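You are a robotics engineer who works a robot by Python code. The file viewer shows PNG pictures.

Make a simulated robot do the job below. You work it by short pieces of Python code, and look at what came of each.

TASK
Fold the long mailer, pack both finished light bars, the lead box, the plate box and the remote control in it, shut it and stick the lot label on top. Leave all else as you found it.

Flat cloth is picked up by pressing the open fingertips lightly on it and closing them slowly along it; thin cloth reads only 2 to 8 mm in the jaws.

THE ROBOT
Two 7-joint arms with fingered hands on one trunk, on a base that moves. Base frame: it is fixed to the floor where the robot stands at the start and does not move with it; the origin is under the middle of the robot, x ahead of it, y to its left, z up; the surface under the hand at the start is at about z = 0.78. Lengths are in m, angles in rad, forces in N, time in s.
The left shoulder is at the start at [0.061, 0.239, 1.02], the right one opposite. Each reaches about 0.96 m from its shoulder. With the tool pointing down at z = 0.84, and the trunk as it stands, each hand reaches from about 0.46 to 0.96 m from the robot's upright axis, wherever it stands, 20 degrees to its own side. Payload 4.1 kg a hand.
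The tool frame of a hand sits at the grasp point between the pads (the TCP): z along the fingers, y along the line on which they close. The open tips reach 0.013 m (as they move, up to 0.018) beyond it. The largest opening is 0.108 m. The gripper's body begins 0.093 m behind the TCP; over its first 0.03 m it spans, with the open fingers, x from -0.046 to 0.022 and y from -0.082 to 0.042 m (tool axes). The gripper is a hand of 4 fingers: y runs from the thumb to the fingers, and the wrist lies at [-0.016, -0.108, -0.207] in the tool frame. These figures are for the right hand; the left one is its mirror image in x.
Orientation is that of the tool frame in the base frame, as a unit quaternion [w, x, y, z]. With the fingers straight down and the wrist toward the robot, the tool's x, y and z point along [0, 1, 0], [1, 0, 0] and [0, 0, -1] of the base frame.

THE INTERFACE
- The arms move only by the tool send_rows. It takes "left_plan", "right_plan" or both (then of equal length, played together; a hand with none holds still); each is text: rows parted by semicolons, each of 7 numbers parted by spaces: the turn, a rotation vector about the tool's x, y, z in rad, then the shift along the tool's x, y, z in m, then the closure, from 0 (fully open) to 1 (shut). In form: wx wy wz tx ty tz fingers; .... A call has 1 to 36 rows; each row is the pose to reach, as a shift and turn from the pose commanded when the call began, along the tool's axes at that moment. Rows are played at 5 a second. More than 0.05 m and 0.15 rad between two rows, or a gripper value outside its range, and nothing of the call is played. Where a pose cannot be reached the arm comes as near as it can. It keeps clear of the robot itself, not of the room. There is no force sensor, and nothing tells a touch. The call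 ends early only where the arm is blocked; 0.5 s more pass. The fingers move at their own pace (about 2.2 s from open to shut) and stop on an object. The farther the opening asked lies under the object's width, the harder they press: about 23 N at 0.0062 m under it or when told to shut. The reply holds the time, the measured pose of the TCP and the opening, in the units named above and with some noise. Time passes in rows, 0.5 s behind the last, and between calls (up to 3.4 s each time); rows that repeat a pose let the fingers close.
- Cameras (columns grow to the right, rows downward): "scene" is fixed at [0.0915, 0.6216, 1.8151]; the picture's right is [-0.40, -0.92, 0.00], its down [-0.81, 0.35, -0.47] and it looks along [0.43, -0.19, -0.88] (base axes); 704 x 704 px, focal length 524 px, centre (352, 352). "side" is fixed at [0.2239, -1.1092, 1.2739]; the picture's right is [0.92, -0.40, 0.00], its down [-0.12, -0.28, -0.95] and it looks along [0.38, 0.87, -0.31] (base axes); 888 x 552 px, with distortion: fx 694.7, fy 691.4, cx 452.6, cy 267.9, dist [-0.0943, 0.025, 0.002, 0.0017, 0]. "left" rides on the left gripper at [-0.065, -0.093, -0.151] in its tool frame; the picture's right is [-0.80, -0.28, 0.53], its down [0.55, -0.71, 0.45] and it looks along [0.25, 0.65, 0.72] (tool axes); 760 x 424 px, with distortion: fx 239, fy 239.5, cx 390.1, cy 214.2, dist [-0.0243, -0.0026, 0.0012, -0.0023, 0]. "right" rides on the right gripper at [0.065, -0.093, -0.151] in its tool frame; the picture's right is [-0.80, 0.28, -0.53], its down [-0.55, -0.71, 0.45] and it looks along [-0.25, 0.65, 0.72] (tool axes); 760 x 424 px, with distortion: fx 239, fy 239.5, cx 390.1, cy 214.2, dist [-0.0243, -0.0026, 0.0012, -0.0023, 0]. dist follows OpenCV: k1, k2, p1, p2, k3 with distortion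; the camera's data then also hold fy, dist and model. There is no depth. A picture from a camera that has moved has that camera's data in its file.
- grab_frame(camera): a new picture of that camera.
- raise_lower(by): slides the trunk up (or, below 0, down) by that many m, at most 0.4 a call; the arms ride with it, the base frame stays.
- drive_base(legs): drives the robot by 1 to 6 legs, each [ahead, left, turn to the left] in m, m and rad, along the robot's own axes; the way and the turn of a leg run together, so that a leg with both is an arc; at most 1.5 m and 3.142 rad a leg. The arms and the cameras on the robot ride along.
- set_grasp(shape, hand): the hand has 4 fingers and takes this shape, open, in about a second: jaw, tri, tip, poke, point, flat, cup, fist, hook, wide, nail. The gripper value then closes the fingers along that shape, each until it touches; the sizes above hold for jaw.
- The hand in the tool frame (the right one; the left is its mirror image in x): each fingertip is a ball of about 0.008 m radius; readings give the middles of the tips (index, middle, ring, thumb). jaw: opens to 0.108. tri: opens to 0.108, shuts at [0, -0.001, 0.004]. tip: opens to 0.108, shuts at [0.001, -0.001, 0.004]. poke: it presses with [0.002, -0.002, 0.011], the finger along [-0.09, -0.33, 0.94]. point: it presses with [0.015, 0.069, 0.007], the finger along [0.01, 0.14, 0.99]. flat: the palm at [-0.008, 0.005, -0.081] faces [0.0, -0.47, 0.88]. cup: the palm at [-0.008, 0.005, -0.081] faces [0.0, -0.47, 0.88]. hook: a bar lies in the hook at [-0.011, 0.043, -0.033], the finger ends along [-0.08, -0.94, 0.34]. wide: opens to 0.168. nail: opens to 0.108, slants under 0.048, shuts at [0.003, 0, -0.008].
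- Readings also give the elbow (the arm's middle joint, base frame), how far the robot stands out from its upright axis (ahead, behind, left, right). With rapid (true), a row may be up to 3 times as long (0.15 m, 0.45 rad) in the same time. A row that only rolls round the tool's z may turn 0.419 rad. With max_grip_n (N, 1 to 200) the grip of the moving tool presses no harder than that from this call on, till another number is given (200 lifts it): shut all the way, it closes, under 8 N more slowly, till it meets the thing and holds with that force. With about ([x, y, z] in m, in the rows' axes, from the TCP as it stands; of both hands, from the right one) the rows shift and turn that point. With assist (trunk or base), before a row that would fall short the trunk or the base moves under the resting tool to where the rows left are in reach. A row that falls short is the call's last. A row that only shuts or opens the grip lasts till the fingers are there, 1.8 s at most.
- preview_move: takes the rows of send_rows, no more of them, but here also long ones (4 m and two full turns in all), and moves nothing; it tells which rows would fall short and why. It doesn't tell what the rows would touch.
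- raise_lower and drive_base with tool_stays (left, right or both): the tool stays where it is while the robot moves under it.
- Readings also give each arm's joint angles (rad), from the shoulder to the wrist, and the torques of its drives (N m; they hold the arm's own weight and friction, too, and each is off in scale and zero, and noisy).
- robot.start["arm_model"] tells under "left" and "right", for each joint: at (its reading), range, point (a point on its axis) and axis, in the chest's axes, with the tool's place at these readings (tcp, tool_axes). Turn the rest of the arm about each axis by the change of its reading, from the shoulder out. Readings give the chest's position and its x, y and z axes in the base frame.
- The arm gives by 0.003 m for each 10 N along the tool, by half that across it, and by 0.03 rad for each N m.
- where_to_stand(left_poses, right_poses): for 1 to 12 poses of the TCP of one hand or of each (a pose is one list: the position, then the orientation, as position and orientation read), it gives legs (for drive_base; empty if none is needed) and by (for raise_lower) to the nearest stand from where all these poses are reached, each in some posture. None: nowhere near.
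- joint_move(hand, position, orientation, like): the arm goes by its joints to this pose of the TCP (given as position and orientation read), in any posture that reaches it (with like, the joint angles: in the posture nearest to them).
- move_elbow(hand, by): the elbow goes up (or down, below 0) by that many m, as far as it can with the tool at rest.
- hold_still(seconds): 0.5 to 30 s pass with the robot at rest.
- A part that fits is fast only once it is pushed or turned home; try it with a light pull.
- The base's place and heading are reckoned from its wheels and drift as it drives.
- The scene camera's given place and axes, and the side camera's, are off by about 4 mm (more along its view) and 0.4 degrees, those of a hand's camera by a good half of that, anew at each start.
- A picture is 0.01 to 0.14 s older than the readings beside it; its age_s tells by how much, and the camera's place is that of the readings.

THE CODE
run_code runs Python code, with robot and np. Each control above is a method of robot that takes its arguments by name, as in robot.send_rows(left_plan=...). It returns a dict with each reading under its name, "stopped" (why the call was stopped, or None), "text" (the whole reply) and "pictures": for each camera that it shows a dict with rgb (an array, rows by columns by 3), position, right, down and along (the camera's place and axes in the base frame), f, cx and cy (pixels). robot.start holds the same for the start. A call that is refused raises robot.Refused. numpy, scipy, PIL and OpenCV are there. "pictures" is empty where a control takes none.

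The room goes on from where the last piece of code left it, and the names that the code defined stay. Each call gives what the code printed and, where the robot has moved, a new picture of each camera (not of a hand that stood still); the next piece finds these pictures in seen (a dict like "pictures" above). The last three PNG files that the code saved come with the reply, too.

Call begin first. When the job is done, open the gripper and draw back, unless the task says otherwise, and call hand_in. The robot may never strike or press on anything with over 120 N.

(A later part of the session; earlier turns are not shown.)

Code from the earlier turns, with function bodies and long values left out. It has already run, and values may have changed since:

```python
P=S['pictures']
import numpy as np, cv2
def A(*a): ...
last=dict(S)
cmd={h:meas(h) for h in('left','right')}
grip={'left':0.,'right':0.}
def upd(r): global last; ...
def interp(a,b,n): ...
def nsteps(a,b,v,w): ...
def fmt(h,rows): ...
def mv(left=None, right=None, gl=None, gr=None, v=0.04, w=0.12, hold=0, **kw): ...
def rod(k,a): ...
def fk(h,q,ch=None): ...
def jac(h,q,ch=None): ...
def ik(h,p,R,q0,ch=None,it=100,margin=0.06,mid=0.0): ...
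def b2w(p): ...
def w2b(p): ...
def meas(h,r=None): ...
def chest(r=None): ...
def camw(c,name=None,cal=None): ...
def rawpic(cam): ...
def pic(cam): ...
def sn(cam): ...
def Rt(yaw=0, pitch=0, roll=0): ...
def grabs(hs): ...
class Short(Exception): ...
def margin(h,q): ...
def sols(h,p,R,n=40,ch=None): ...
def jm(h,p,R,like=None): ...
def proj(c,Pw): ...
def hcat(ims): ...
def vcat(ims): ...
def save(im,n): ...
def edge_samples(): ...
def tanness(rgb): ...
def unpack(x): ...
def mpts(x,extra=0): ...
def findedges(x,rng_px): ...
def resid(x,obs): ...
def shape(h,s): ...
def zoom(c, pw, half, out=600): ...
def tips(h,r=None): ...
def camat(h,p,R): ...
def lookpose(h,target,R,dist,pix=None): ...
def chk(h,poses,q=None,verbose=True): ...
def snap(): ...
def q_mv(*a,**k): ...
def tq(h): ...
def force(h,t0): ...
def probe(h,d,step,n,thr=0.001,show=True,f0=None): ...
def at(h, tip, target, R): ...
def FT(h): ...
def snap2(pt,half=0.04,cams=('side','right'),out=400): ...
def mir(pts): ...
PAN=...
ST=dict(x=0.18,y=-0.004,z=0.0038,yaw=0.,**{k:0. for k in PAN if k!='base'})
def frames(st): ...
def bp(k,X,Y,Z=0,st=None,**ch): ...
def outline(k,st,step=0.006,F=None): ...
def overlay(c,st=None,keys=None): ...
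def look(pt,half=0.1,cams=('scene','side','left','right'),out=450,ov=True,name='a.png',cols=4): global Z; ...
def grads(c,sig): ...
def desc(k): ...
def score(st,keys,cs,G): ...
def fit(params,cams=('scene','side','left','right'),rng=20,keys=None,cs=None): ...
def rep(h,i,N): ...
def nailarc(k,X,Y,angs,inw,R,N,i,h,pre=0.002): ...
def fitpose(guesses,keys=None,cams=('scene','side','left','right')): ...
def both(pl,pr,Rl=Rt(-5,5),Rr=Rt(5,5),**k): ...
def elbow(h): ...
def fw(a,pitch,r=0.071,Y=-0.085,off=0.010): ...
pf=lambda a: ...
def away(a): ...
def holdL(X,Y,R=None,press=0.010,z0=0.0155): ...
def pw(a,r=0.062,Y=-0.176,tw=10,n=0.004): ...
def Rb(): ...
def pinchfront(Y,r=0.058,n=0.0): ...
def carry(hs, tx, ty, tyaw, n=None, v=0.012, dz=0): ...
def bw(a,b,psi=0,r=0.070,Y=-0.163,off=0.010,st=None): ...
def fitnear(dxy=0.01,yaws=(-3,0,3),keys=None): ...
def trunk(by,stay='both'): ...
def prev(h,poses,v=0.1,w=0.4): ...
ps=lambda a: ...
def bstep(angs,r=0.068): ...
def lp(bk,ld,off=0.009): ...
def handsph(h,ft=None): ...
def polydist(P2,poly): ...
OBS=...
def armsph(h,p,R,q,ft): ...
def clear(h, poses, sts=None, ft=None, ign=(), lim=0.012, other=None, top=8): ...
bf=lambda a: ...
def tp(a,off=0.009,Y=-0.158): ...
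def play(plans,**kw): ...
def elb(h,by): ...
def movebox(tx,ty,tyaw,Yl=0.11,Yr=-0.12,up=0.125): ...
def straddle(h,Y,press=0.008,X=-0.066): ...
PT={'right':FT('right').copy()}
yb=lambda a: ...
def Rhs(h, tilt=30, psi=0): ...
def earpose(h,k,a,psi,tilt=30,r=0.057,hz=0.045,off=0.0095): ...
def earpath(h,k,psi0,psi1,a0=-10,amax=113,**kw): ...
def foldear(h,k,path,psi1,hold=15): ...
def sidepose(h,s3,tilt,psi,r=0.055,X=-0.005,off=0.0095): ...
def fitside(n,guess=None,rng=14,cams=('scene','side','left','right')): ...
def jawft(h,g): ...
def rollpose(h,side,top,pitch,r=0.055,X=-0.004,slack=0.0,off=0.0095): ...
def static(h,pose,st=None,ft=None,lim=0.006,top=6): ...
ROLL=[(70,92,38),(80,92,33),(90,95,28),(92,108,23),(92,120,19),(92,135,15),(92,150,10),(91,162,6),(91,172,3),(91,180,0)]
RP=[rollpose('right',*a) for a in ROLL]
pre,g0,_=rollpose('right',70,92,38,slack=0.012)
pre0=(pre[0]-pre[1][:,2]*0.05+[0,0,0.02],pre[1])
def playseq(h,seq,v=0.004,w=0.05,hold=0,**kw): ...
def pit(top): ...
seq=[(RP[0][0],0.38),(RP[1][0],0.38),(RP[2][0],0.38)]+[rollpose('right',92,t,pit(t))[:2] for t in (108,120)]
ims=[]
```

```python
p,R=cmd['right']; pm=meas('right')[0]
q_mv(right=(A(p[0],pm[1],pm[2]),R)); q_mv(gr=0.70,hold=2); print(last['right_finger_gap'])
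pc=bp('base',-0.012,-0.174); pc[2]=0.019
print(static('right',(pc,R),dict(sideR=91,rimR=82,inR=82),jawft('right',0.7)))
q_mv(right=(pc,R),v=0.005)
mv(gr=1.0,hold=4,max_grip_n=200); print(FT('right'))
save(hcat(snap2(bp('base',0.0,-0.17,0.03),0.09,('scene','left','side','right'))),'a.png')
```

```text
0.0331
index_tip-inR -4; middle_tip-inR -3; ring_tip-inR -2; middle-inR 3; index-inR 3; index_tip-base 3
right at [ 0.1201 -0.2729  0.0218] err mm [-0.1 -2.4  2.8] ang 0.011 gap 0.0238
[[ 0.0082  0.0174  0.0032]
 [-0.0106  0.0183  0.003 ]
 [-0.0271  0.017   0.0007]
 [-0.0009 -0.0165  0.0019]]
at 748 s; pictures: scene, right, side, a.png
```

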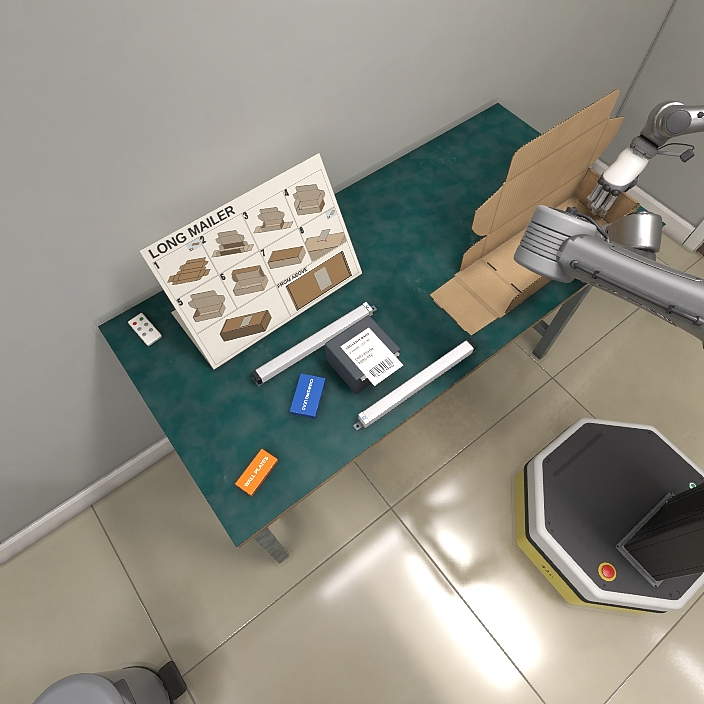

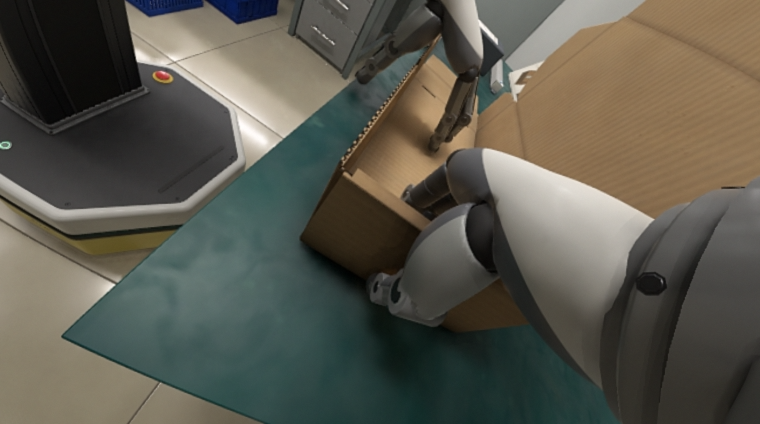

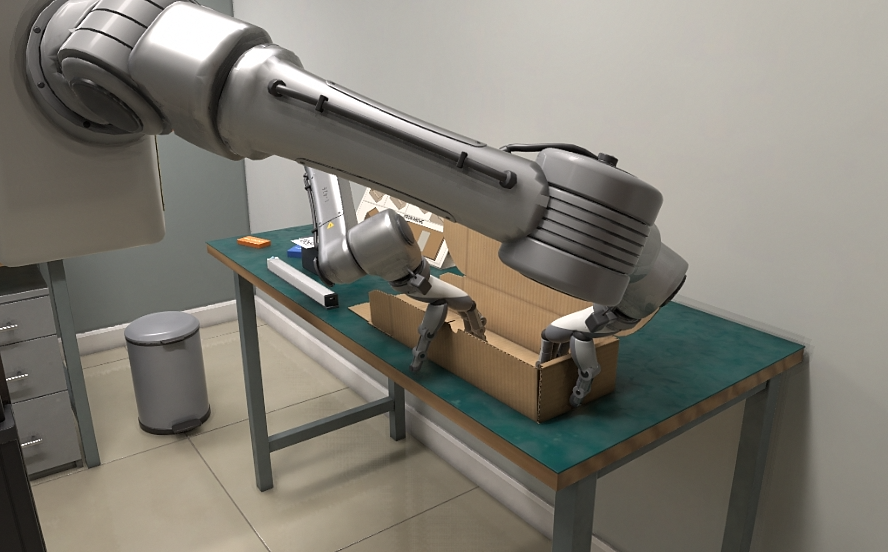

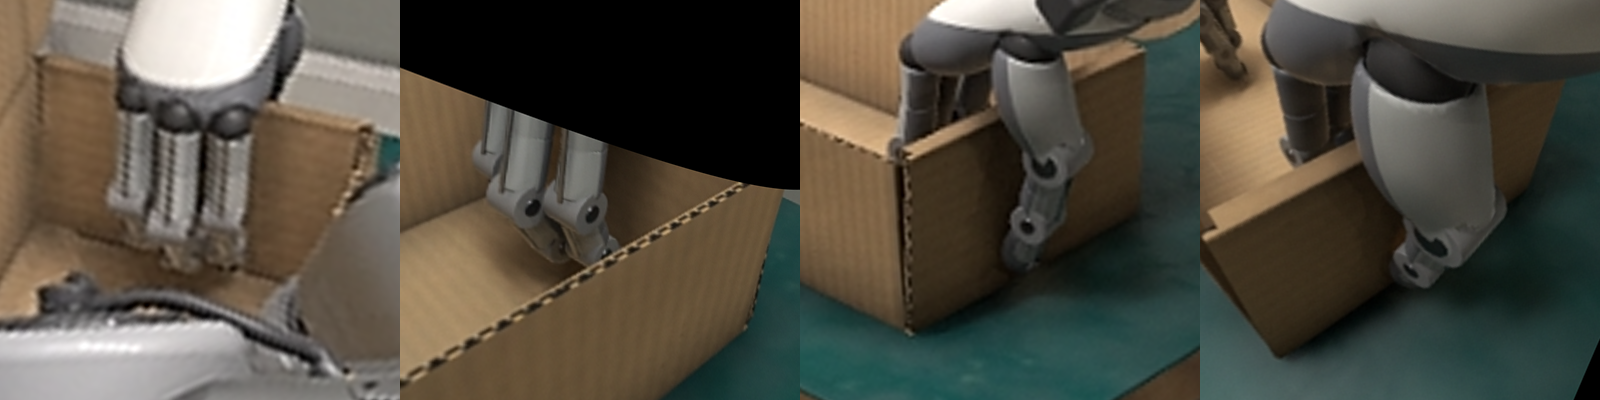

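```python
q_mv(left=(cmd['left'][0]+[0,0,0.11],None),v=0.02)
tgt=bp('base',0.0,-0.17,0.01)
for Rv,d in((Rt(-35,5,-15),0.27),(Rt(-45,10,-10),0.27),(Rt(-50,20,-10),0.27),(Rt(-60,15,0),0.3)):
    p,R,r=lookpose('left',tgt,Rv,d,(540,230)); print(np.round(p,3),np.round(r,2),np.round(camat('left',p,R)['position'],3)); clear('left',[(p,R)])
```

```text
[ 0.203 -0.15   0.073] [ 0.11 -0.59 -0.8 ] [ 0.103 -0.108  0.23 ]
left margin 0.53 | palm-lid -18@0; ring-lid -11@0; index-lid -10@0; middle-lid -8@0; index_tip-lid -8@0; index_tip-back -8@0; ring_tip-lid -7@0; ring_tip-back -7@0
[ 0.213 -0.164  0.084] [ 0.11 -0.6  -0.79] [ 0.102 -0.105  0.228]
left margin 0.53 | palm-lid -18@0; index-lid -9@0; index_tip-lid -8@0; middle-lid -8@0; middle_tip-lid -8@0; ring-lid -7@0; ring_tip-lid -4@0; flange-lid 1@0
[ 0.214 -0.162  0.08 ] [ 0.14 -0.7  -0.7 ] [ 0.094 -0.076  0.202]
left margin 0.53 | palm-lid -18@0; ring-lid -11@0; middle-lid -11@0; index-lid -10@0; index_tip-lid -7@0; middle_tip-lid -7@0; ring_tip-lid -4@0; flange-lid 4@0
[ 0.214 -0.167  0.127] [ 0.13 -0.6  -0.79] [ 0.094 -0.088  0.252]
left margin 0.52 | palm-lid -16@0; palm-tuck -15@0; index-lid -10@0; ring-lid -9@0; middle-lid -9@0; index_tip-lid -8@0; middle_tip-lid -5@0; ring_tip-lid -4@0
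at 749 s; pictures: scene, right, left, side
```

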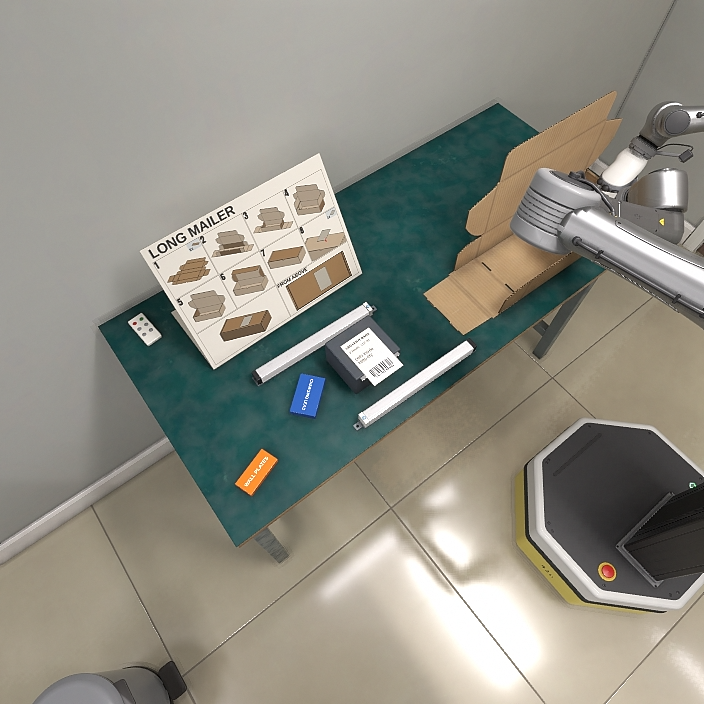

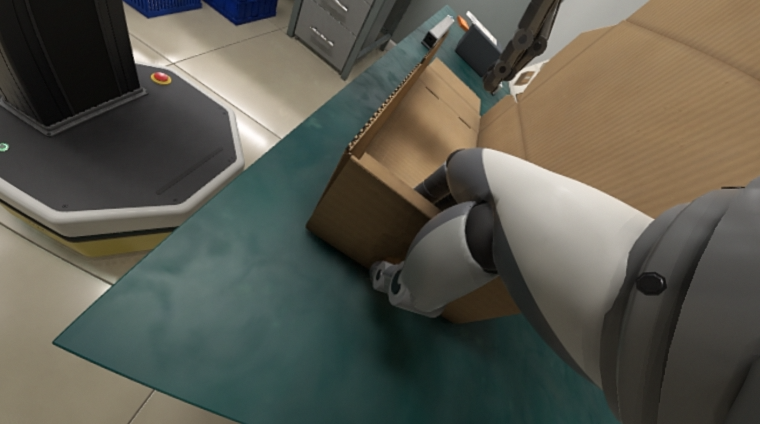

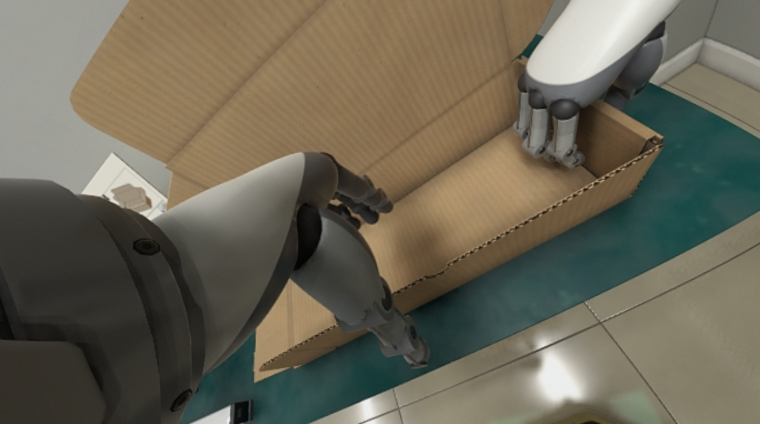

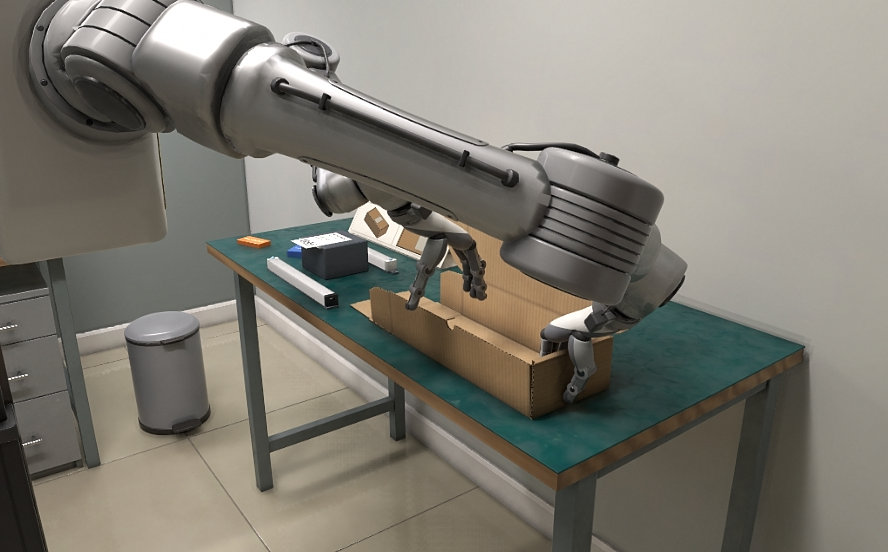

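```python
print(FT('right'),last['right_finger_gap'],meas('right')[0]-cmd['right'][0])
KB=['base','front','back','lid','tuck','feL','beL','sideL','inL','dustL','dustR']
ST.update(sideR=90,rimR=88,inR=88,feR=90,beR=90)
fitnear(0.008,(-3,-1.5,0,1.5),keys=KB); fit(['front'],rng=5,keys=['front','feL']); fit(['back'],rng=5,keys=KB)
look(bp('base',0.0,-0.17,0.04),0.11,('left','scene','side'),ov=False,out=560)
```

```text
[[ 0.009   0.0122  0.0023]
 [-0.0087  0.0125  0.0026]
 [-0.0272  0.0127 -0.0006]
 [ 0.0016 -0.0084 -0.0001]] 0.0142 [-0.0005  0.0004  0.0026]
{'x': 0.137, 'y': -0.0852, 'yaw': -1.3}
{'front': 87.0}
{'back': 89.0}
at 749 s; pictures: a.png
```

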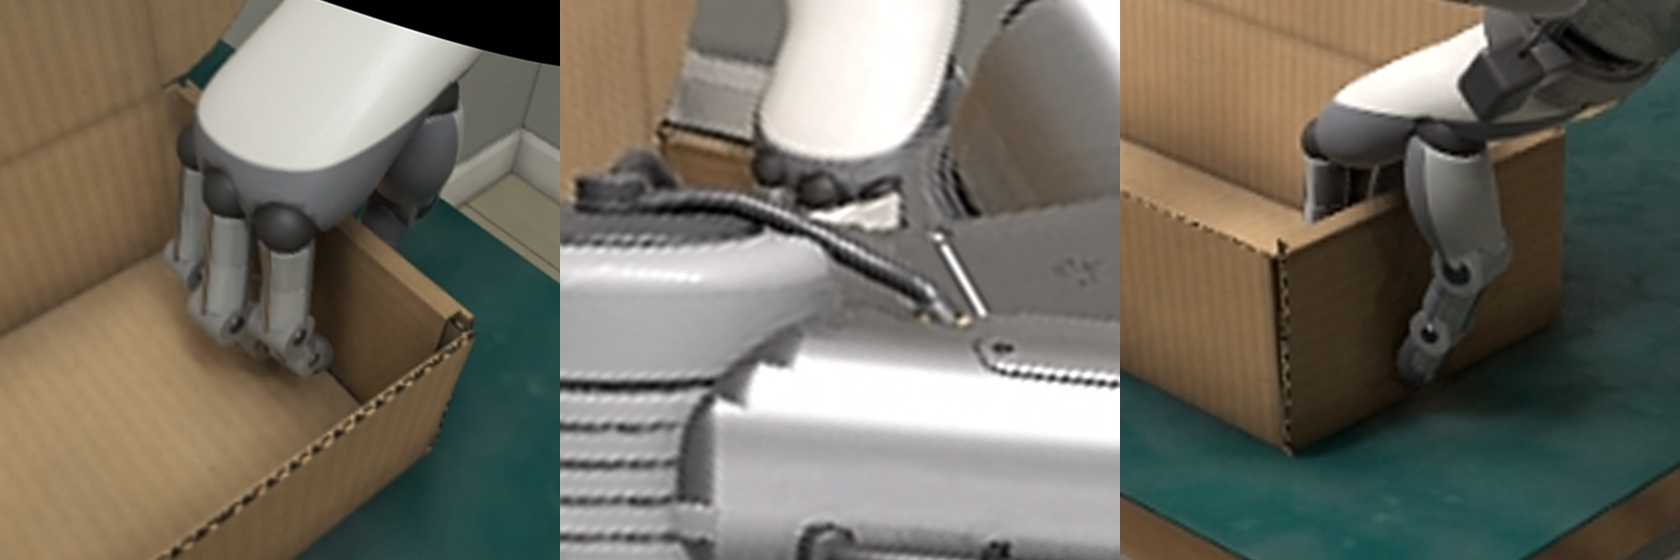

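```python
upd(robot.hold_still(seconds=20)); print(FT('right'))
q_mv(gr=0.6,hold=2)
p,R=cmd['right']; q_mv(right=[(p+[0,0,0.10],R),(p+[-0.03,-0.04,0.15],R)],v=0.015)
fitnear(0.004,(-1,0,1),keys=KB); fit(['sideR'],rng=15,keys=['sideR']); fit(['front'],rng=5,keys=['front','feL']); fit(['back'],rng=5,keys=KB)
look(bp('base',0.0,-0.17,0.04),0.11,('left','right','side'),ov=False,out=560)
```

```text
[[ 0.0091  0.0112  0.0045]
 [-0.0087  0.0109  0.0031]
 [-0.0257  0.0107  0.0002]
 [ 0.0015 -0.0089  0.0019]]
{'x': 0.1363, 'y': -0.0866, 'yaw': -1.3}
{'sideR': 89.0}
{'front': 87.0}
{'back': 89.0}
at 774 s; pictures: scene, right, side, a.png
```

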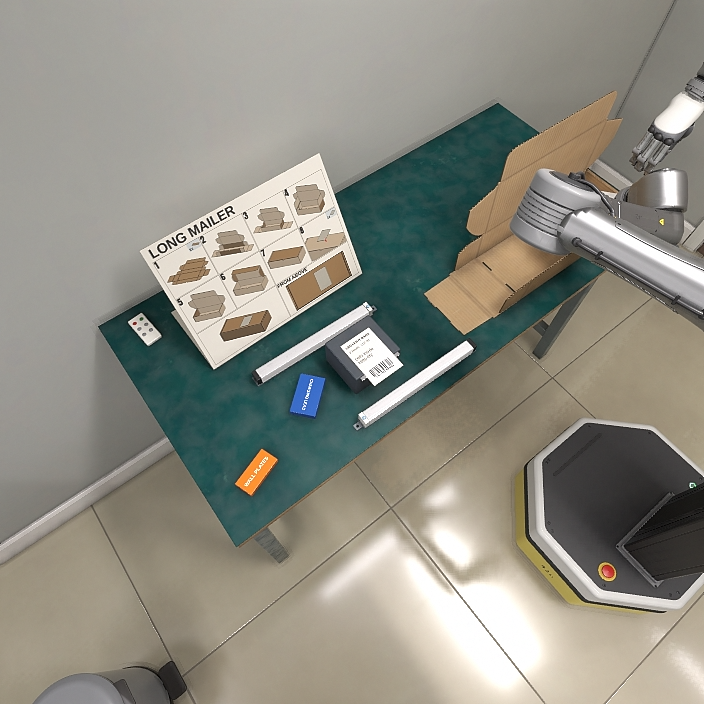

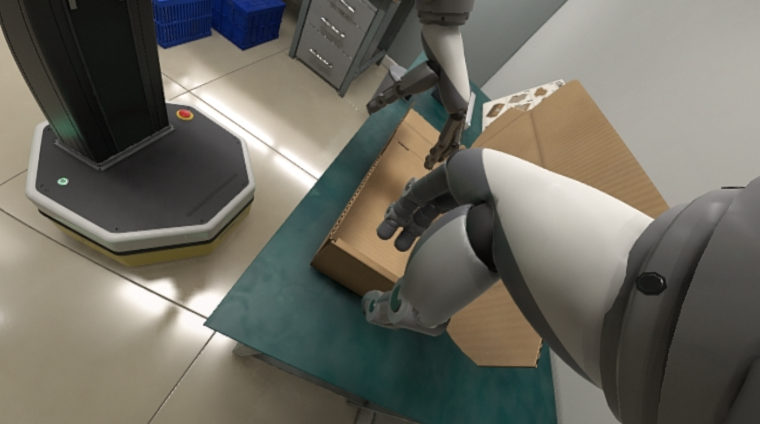

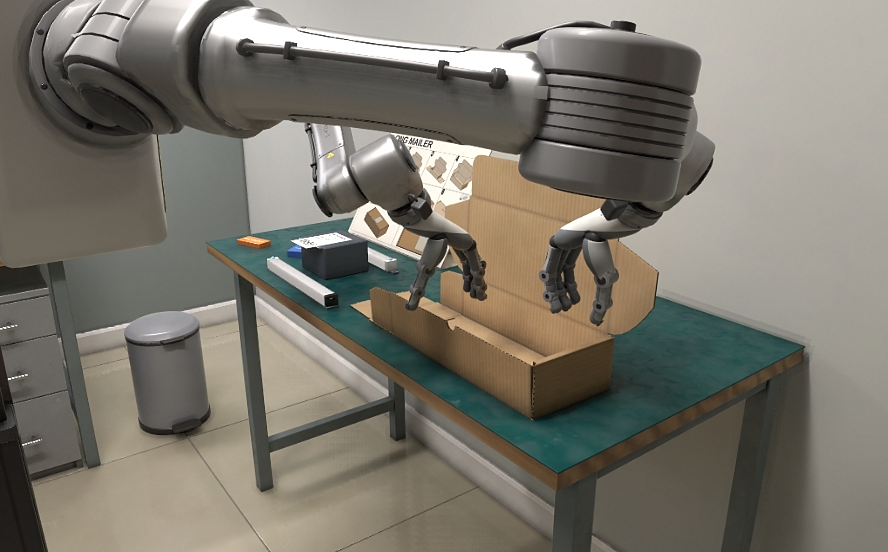

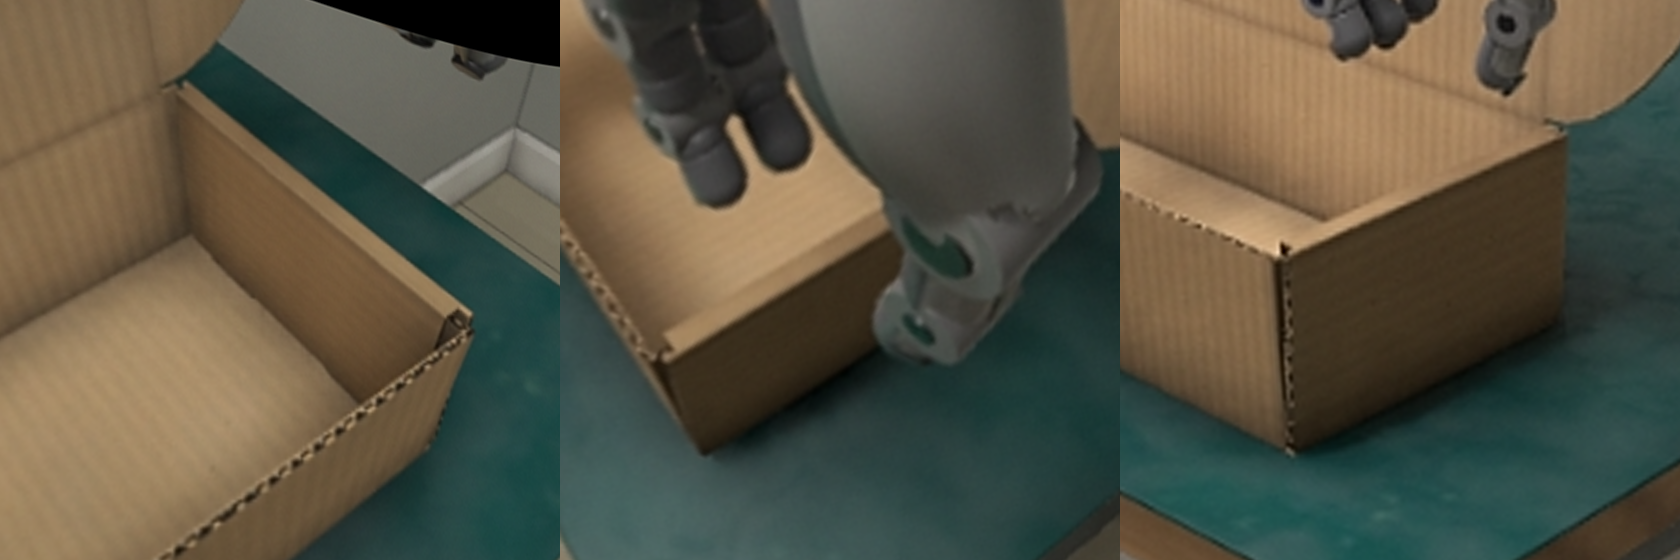

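```python
ST.update(sideR=90,rimR=90,inR=90)
Rr=Rt(ST['yaw']+90,0); pc=bp('base',-0.008,-0.181); pc[2]=0.06
q_mv(right=[(pc+[0,0,0.07],Rr),(pc,Rr)],v=0.02); q_mv(gr=1.0,hold=2,max_grip_n=15)
carry(['right'],0.135,-0.145,-1.0,v=0.01)
q_mv(gr=0.6,hold=1); q_mv(right=(cmd['right'][0]+[0,0,0.08],None))
q_mv(left=(A(0.05,0.22,0.17),Rt(-20,10)))
fitnear(0.005,(-2,0,2),keys=KB)
p=bp('base',-0.066,-0.04); p[2]=0.135
path=[(A(0.06,-0.30,0.15),Rt(45,0)),(p,Rt(ST['yaw'],-3))]; clear('right',path,ft=jawft('right',0)); q_mv(right=path)
straddle('right',-0.04)
shape('left','poke'); q_mv(left=cmd['left'],hold=4); PT['left']=FT('left').copy(); print(PT['left'])
fit(['x','y','yaw'],keys=KB); fit(['feL','beL','front'],rng=6)
pathb,stsb=earpath('left','beL',0,10); clear('left',pathb,stsb); prev('left',pathb); print(last['left_joint angles'],last['right_joint angles'])
```

```text
{'x': 0.1386, 'y': -0.1438, 'yaw': -1.9}
right margin 0.22 | clear
hold err [3.2 0.1 9.1] [12.  13.9 16.8 16.9]
left poke None [[-0.0014, 0.0053, 0.0049], [0.0102, -0.0036, -0.0454], [0.0274, -0.0085, -0.0546], [-0.0057, -0.0013, -0.041]] 0.0001
[[-0.0027  0.0004  0.0025]
 [ 0.0098 -0.0043 -0.049 ]
 [ 0.0272 -0.0079 -0.0597]
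 [-0.0063 -0.0029 -0.0433]]
{'x': 0.1388, 'y': -0.1439, 'yaw': -1.8}
{'feL': -1.0, 'beL': -1.0, 'front': 87.0}
left margin 0.24 | index_tip-beL 0@5; index-beL 4@15
18 every row is in reach
[1.309, 1.374, -2.042, 2.347, -0.119, -0.789, 1.861] [0.52, 0.798, -1.162, 2.032, 0.147, -1.312, 1.393]
at 798 s; pictures: scene, right, left, side
```

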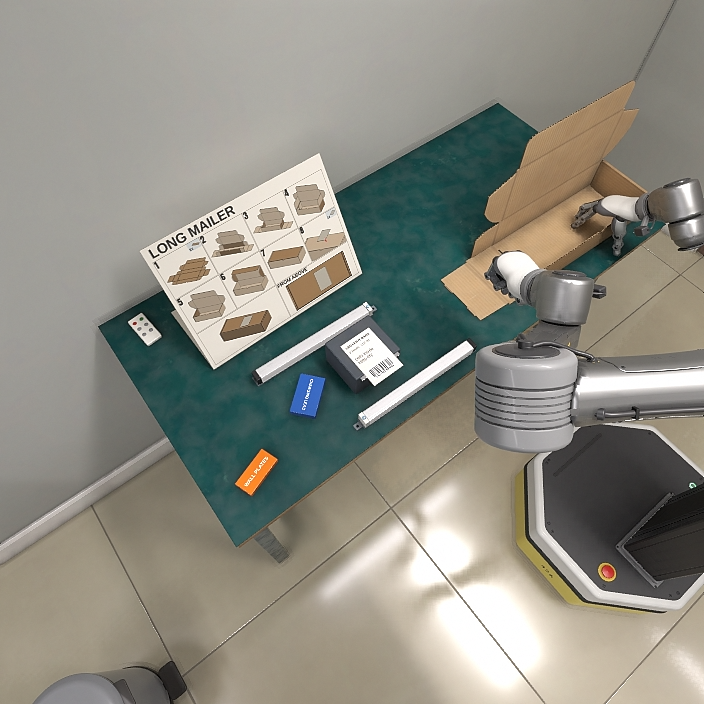

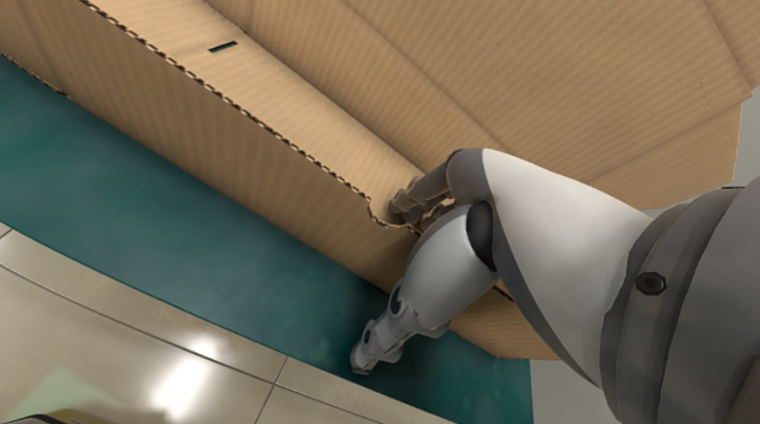

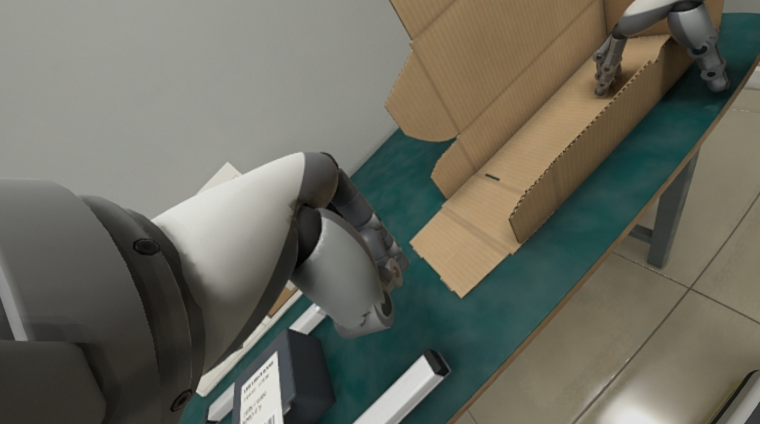

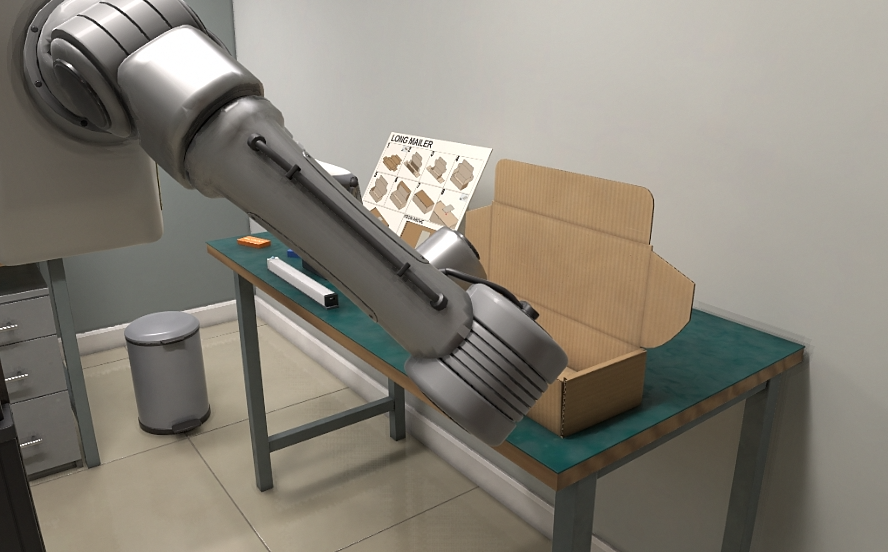

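```python
_arm0=armsph
def armsph(h,p,R,q,ft):
    n,c,r=_arm0(h,p,R,q,ft)
    if q is not None:
        _,_,pts,ax=fk(h,q); n=n+['wA','wB']; c=np.vstack([c,pts[5]+0.085*ax[5],pts[5]-0.085*ax[5]]); r=np.r_[r,0.045,0.045]
    return n,c,r
for h in('left','right'):
    _,_,pts,ax=fk(h,np.array(last[h+'_joint angles'])); c=pic('scene' if h=='left' else 'side'); print(h,proj(c,[pts[5]+0.085*ax[5],pts[5],pts[5]-0.085*ax[5]]).round().tolist())
clear('left',pathb,stsb)
foldear('left','beL',pathb,10)
pathf,stsf=earpath('left','feL',35,10,a0=-14)
p,R=cmd['left']; mid=(p+Rb()[:,1]*0.04+[0,0,0.01],R)
clear('left',[mid]+pathf,[None]+stsf); prev('left',[mid]+pathf); print(last['left_joint angles'])
```

```text
left [[557.0, 346.0], [567.0, 294.0], [578.0, 239.0]]
right [[494.0, 218.0], [444.0, 261.0], [394.0, 305.0]]
left margin 0.24 | wA-bar1 -3@4; index_tip-beL 0@5; index-beL 4@15
{'beL': 109.0}
{'beL': 108.0}
{'beL': 85.0}
{'front': 85.0}
{'back': 89.0}
left margin 0.45 | index-feL -4@4; index_tip-feL -0@12; index-beL 5@16; thumb-feL 5@16; thumb-front 10@16
18 every row is in reach
[0.41, 0.824, -0.979, 1.639, -0.031, -0.131, 2.14]
at 825 s; pictures: scene, left, side
```

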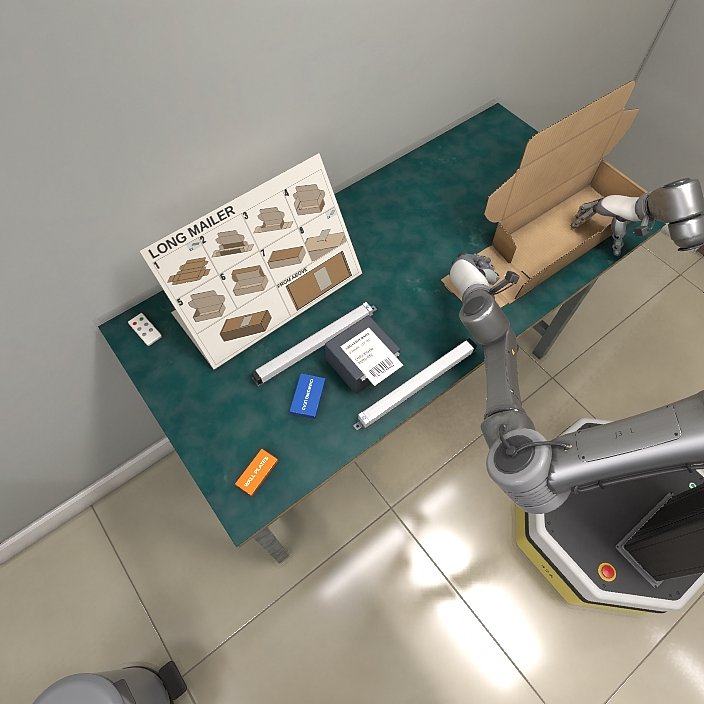

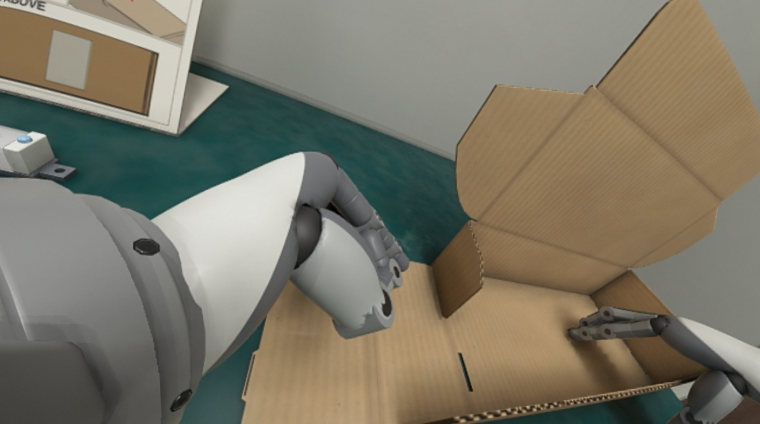

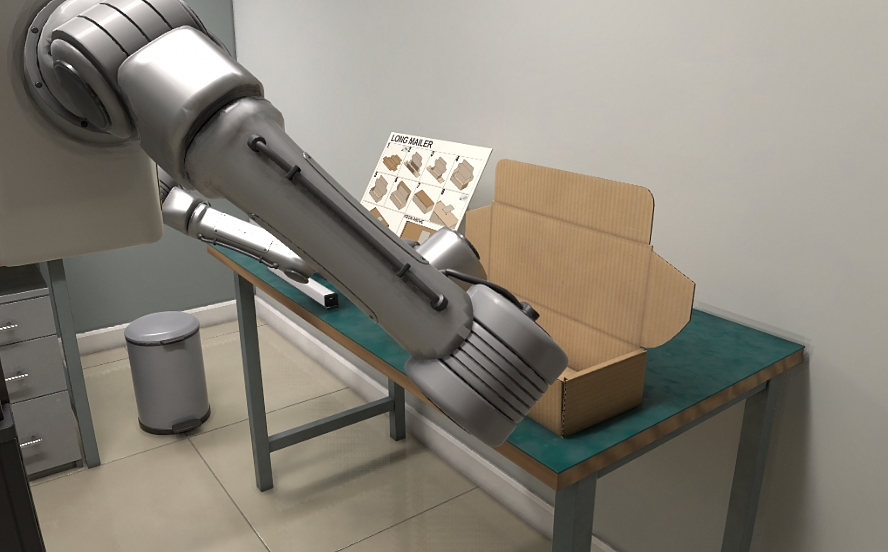

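```python
ST['front']=86
pathf,stsf=earpath('left','feL',40,10,a0=-14,tilt=38)
p,R=cmd['left']; mid=(p+Rb()[:,1]*0.03+[-0.01,0,0.04],Rhs('left',38,15))
clear('left',[mid]+pathf,[None]+stsf,lim=0.03,top=12)
_ep=earpose
def earpose(h,k,a,psi,**kw): kw.setdefault('tilt',38); return _ep(h,k,a,psi,**kw)
q_mv(left=mid); foldear('left','feL',pathf,10)
c=pic('scene'); d=np.abs(c['rgb'].astype(int)-P['scene']['rgb']).sum(2); 
save(hcat([zoom(camw(P['scene'],'scene'),(0.05,0.4,0.02),0.2,500)['rgb'],zoom(c,(0.05,0.4,0.02),0.2,500)['rgb'],overlay(zoom(pic('left'),bp('base',0,0.18,0.04),0.12,500))]),'a.png')
```

```text
left margin 0.38 | index-feL -4@4; index_tip-feL -0@13; thumb-feL 2@16; index-beL 3@16; thumb-front 6@16; middle-beL 15@16; index_tip-beL 19@14; middle-feL 20@4; thumbbase-feL 24@16; thumbbase-front 24@16; thumb_tip-feL 27@4; ring-beL 28@16
{'feL': 109.0}
{'feL': 109.0}
{'feL': 86.0}
{'front': 88.0}
{'back': 90.0}
at 852 s; pictures: scene, left, side, a.png
```

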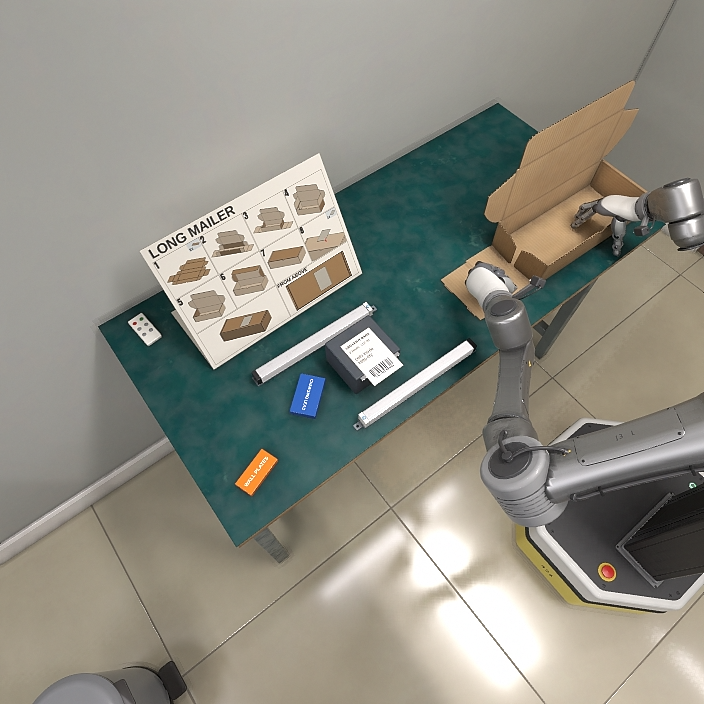

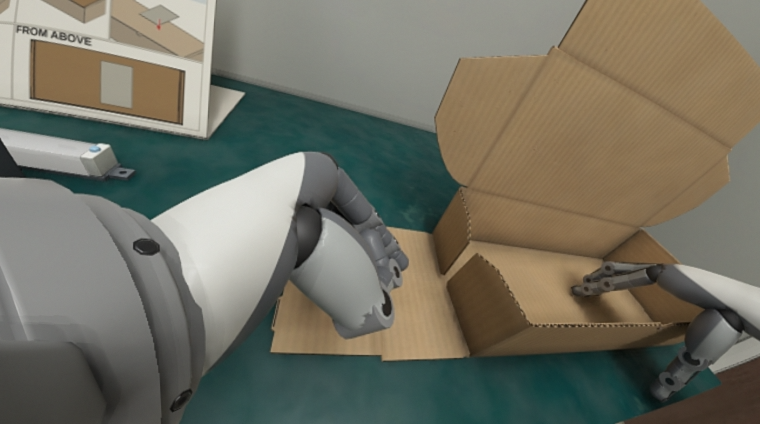

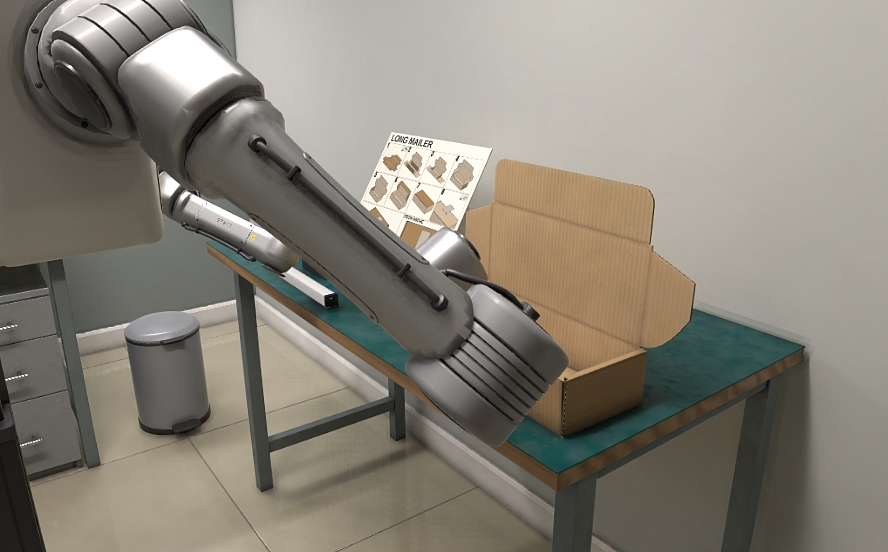

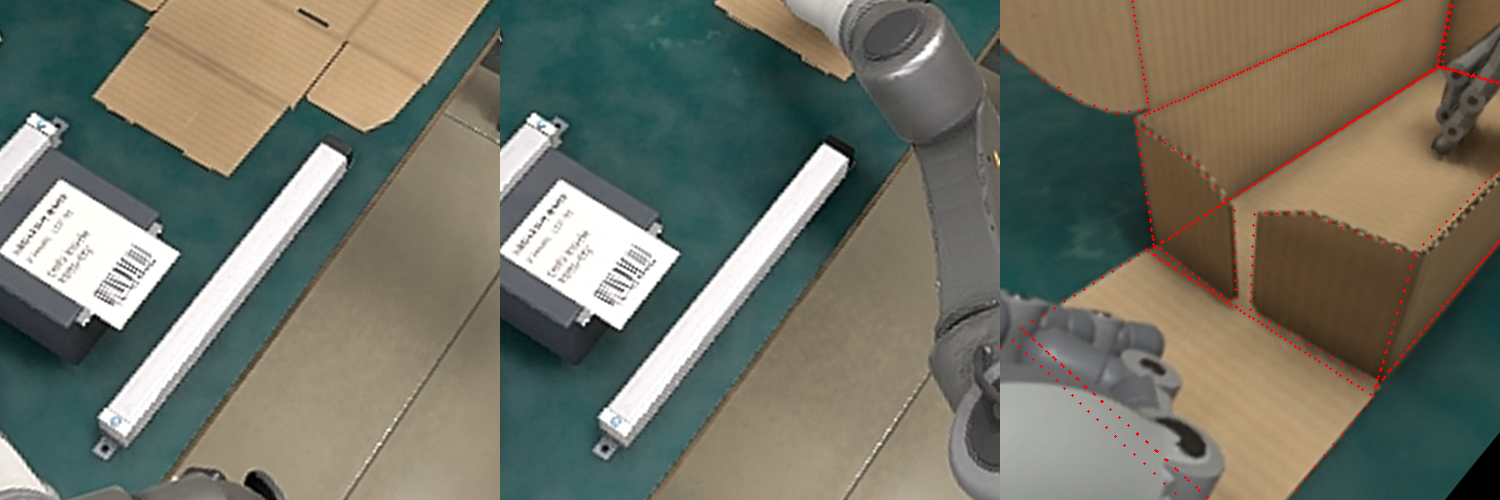

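```python
path=[(A(0.10,0.14,0.15),Rt(-20,0,-25)),(A(0.12,0.20,0.14),Rt(-60,5)),(A(0.135,0.20,0.10),Rt(ST['yaw']-90,5))]
clear('left',path,lim=0.03); prev('left',path,v=0.03,w=0.15)
q_mv(left=path); print(last['left_joint angles'],elbow('left'))
shape('left','nail'); q_mv(gl=0.6,hold=3); NL=FT('left').copy(); print(NL)
fit(['x','y','yaw'],keys=KB)
e=bp('inL',-0.002,0.3538); print(e)
Rn=Rt(ST['yaw']-90,5); inw=-Rb()[:,1]
q_mv(left=at('left',NL[3],e-inw*0.016+[0,0,0.016],Rn),v=0.02)
look(e,0.05,('left','scene'))
```

```text
left margin 0.44 | clear
15 every row is in reach
[1.37, 1.021, -2.066, 1.442, -0.166, 0.665, 1.176] [-0.0823  0.4712  0.495 ]
left nail None [[0.0003, 0.0594, 0.0038], [0.0098, -0.0043, -0.049], [0.0272, -0.0079, -0.0597], [0.0072, -0.0578, 0.0035]] 0.1054
[[-0.001   0.0287 -0.008 ]
 [ 0.0087 -0.0039 -0.0511]
 [ 0.0265 -0.0081 -0.0594]
 [ 0.0012 -0.0303 -0.0089]]
{'x': 0.1399, 'y': -0.1453, 'yaw': -2.0}
[0.1501 0.2084 0.0038]
at 861 s; pictures: scene, left, side, a.png
```

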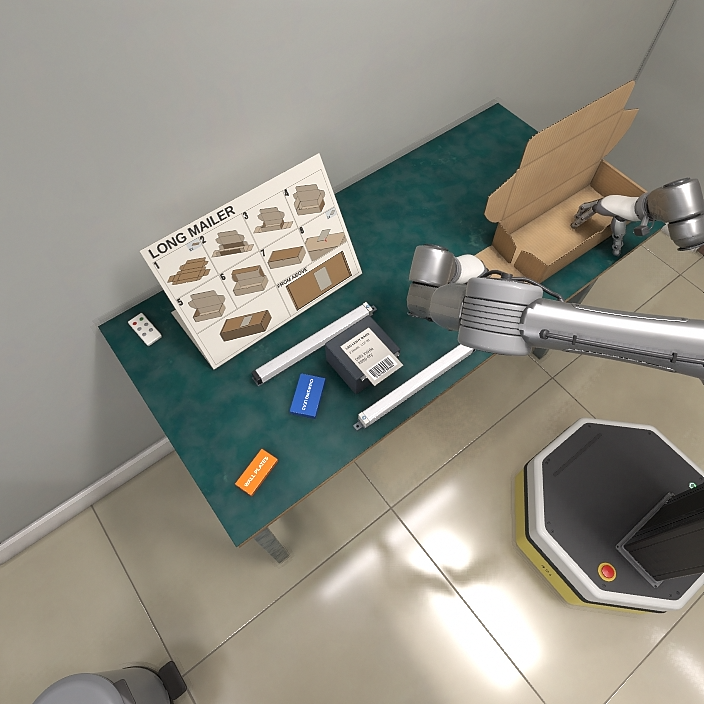

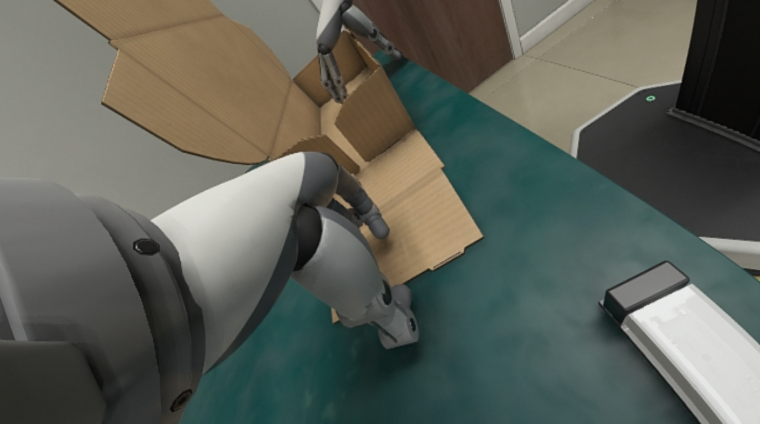

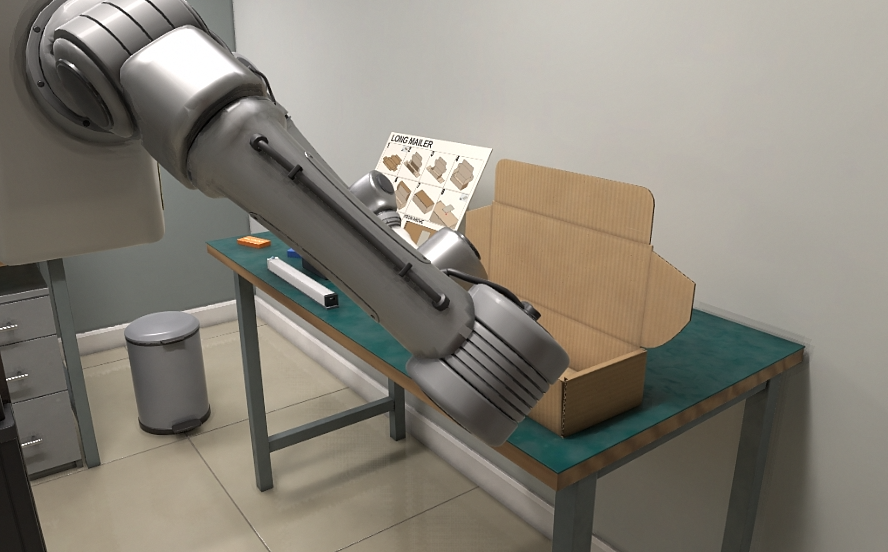

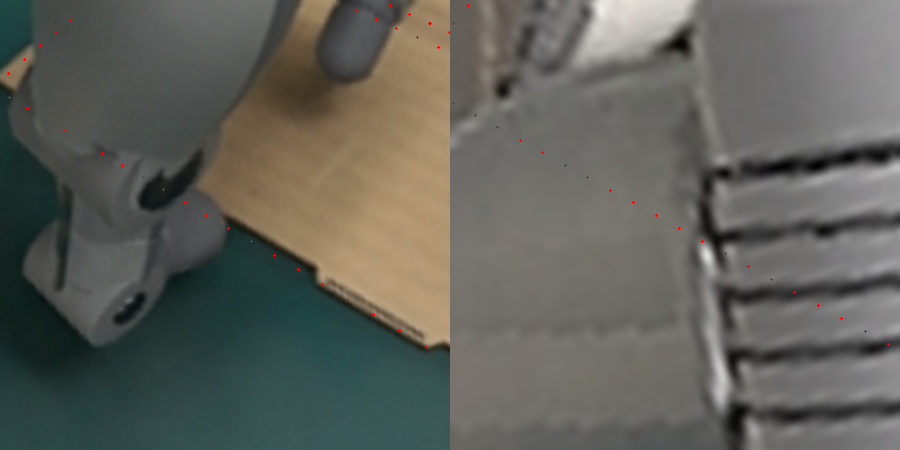

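```python
e=e+inw*0.002
def nl(d,z,pitch): 
    p=e+inw*d; p[2]=z; return at('left',NL[3],p,Rt(ST['yaw']-90,pitch))
q_mv(left=[nl(-0.014,0.013,5),nl(-0.014,0.0075,5)],v=0.003); rep('left',3,NL)
q_mv(left=nl(-0.005,0.0075,5),v=0.003); rep('left',3,NL)
q_mv(left=nl(0.0,0.0075,6),v=0.002); rep('left',3,NL)
ims=snap2(e,0.05,('left',))
q_mv(left=[nl(0.001,0.010,10),nl(0.001,0.018,10)],v=0.003); rep('left',3,NL)
ims+=snap2(e,0.05,('left',))
q_mv(left=[nl(0.003,0.032,10)],v=0.003); rep('left',3,NL)
ims+=snap2(e+[0,0,0.02],0.05,('left',))
save(hcat(ims),'a.png')
```

```text
tip [0.1494 0.2192 0.0108] cmd [0.1505 0.2204 0.0075] defl [ 0.3 -1.6  1.1]
tip [0.1497 0.2142 0.0111] cmd [0.1502 0.2114 0.0075] defl [ 1.1  1.9 -0.1]
tip [0.1509 0.2127 0.0107] cmd [0.15   0.2064 0.0075] defl [ 1.1  1.9 -0.1]
tip [0.1497 0.2124 0.0153] cmd [0.15   0.2054 0.018 ] defl [ 1.   1.5 -1.1]
tip [0.1496 0.2091 0.0311] cmd [0.1499 0.2034 0.032 ] defl [-0.3 -0.  -0.2]
at 867 s; pictures: scene, left, side, a.png
```

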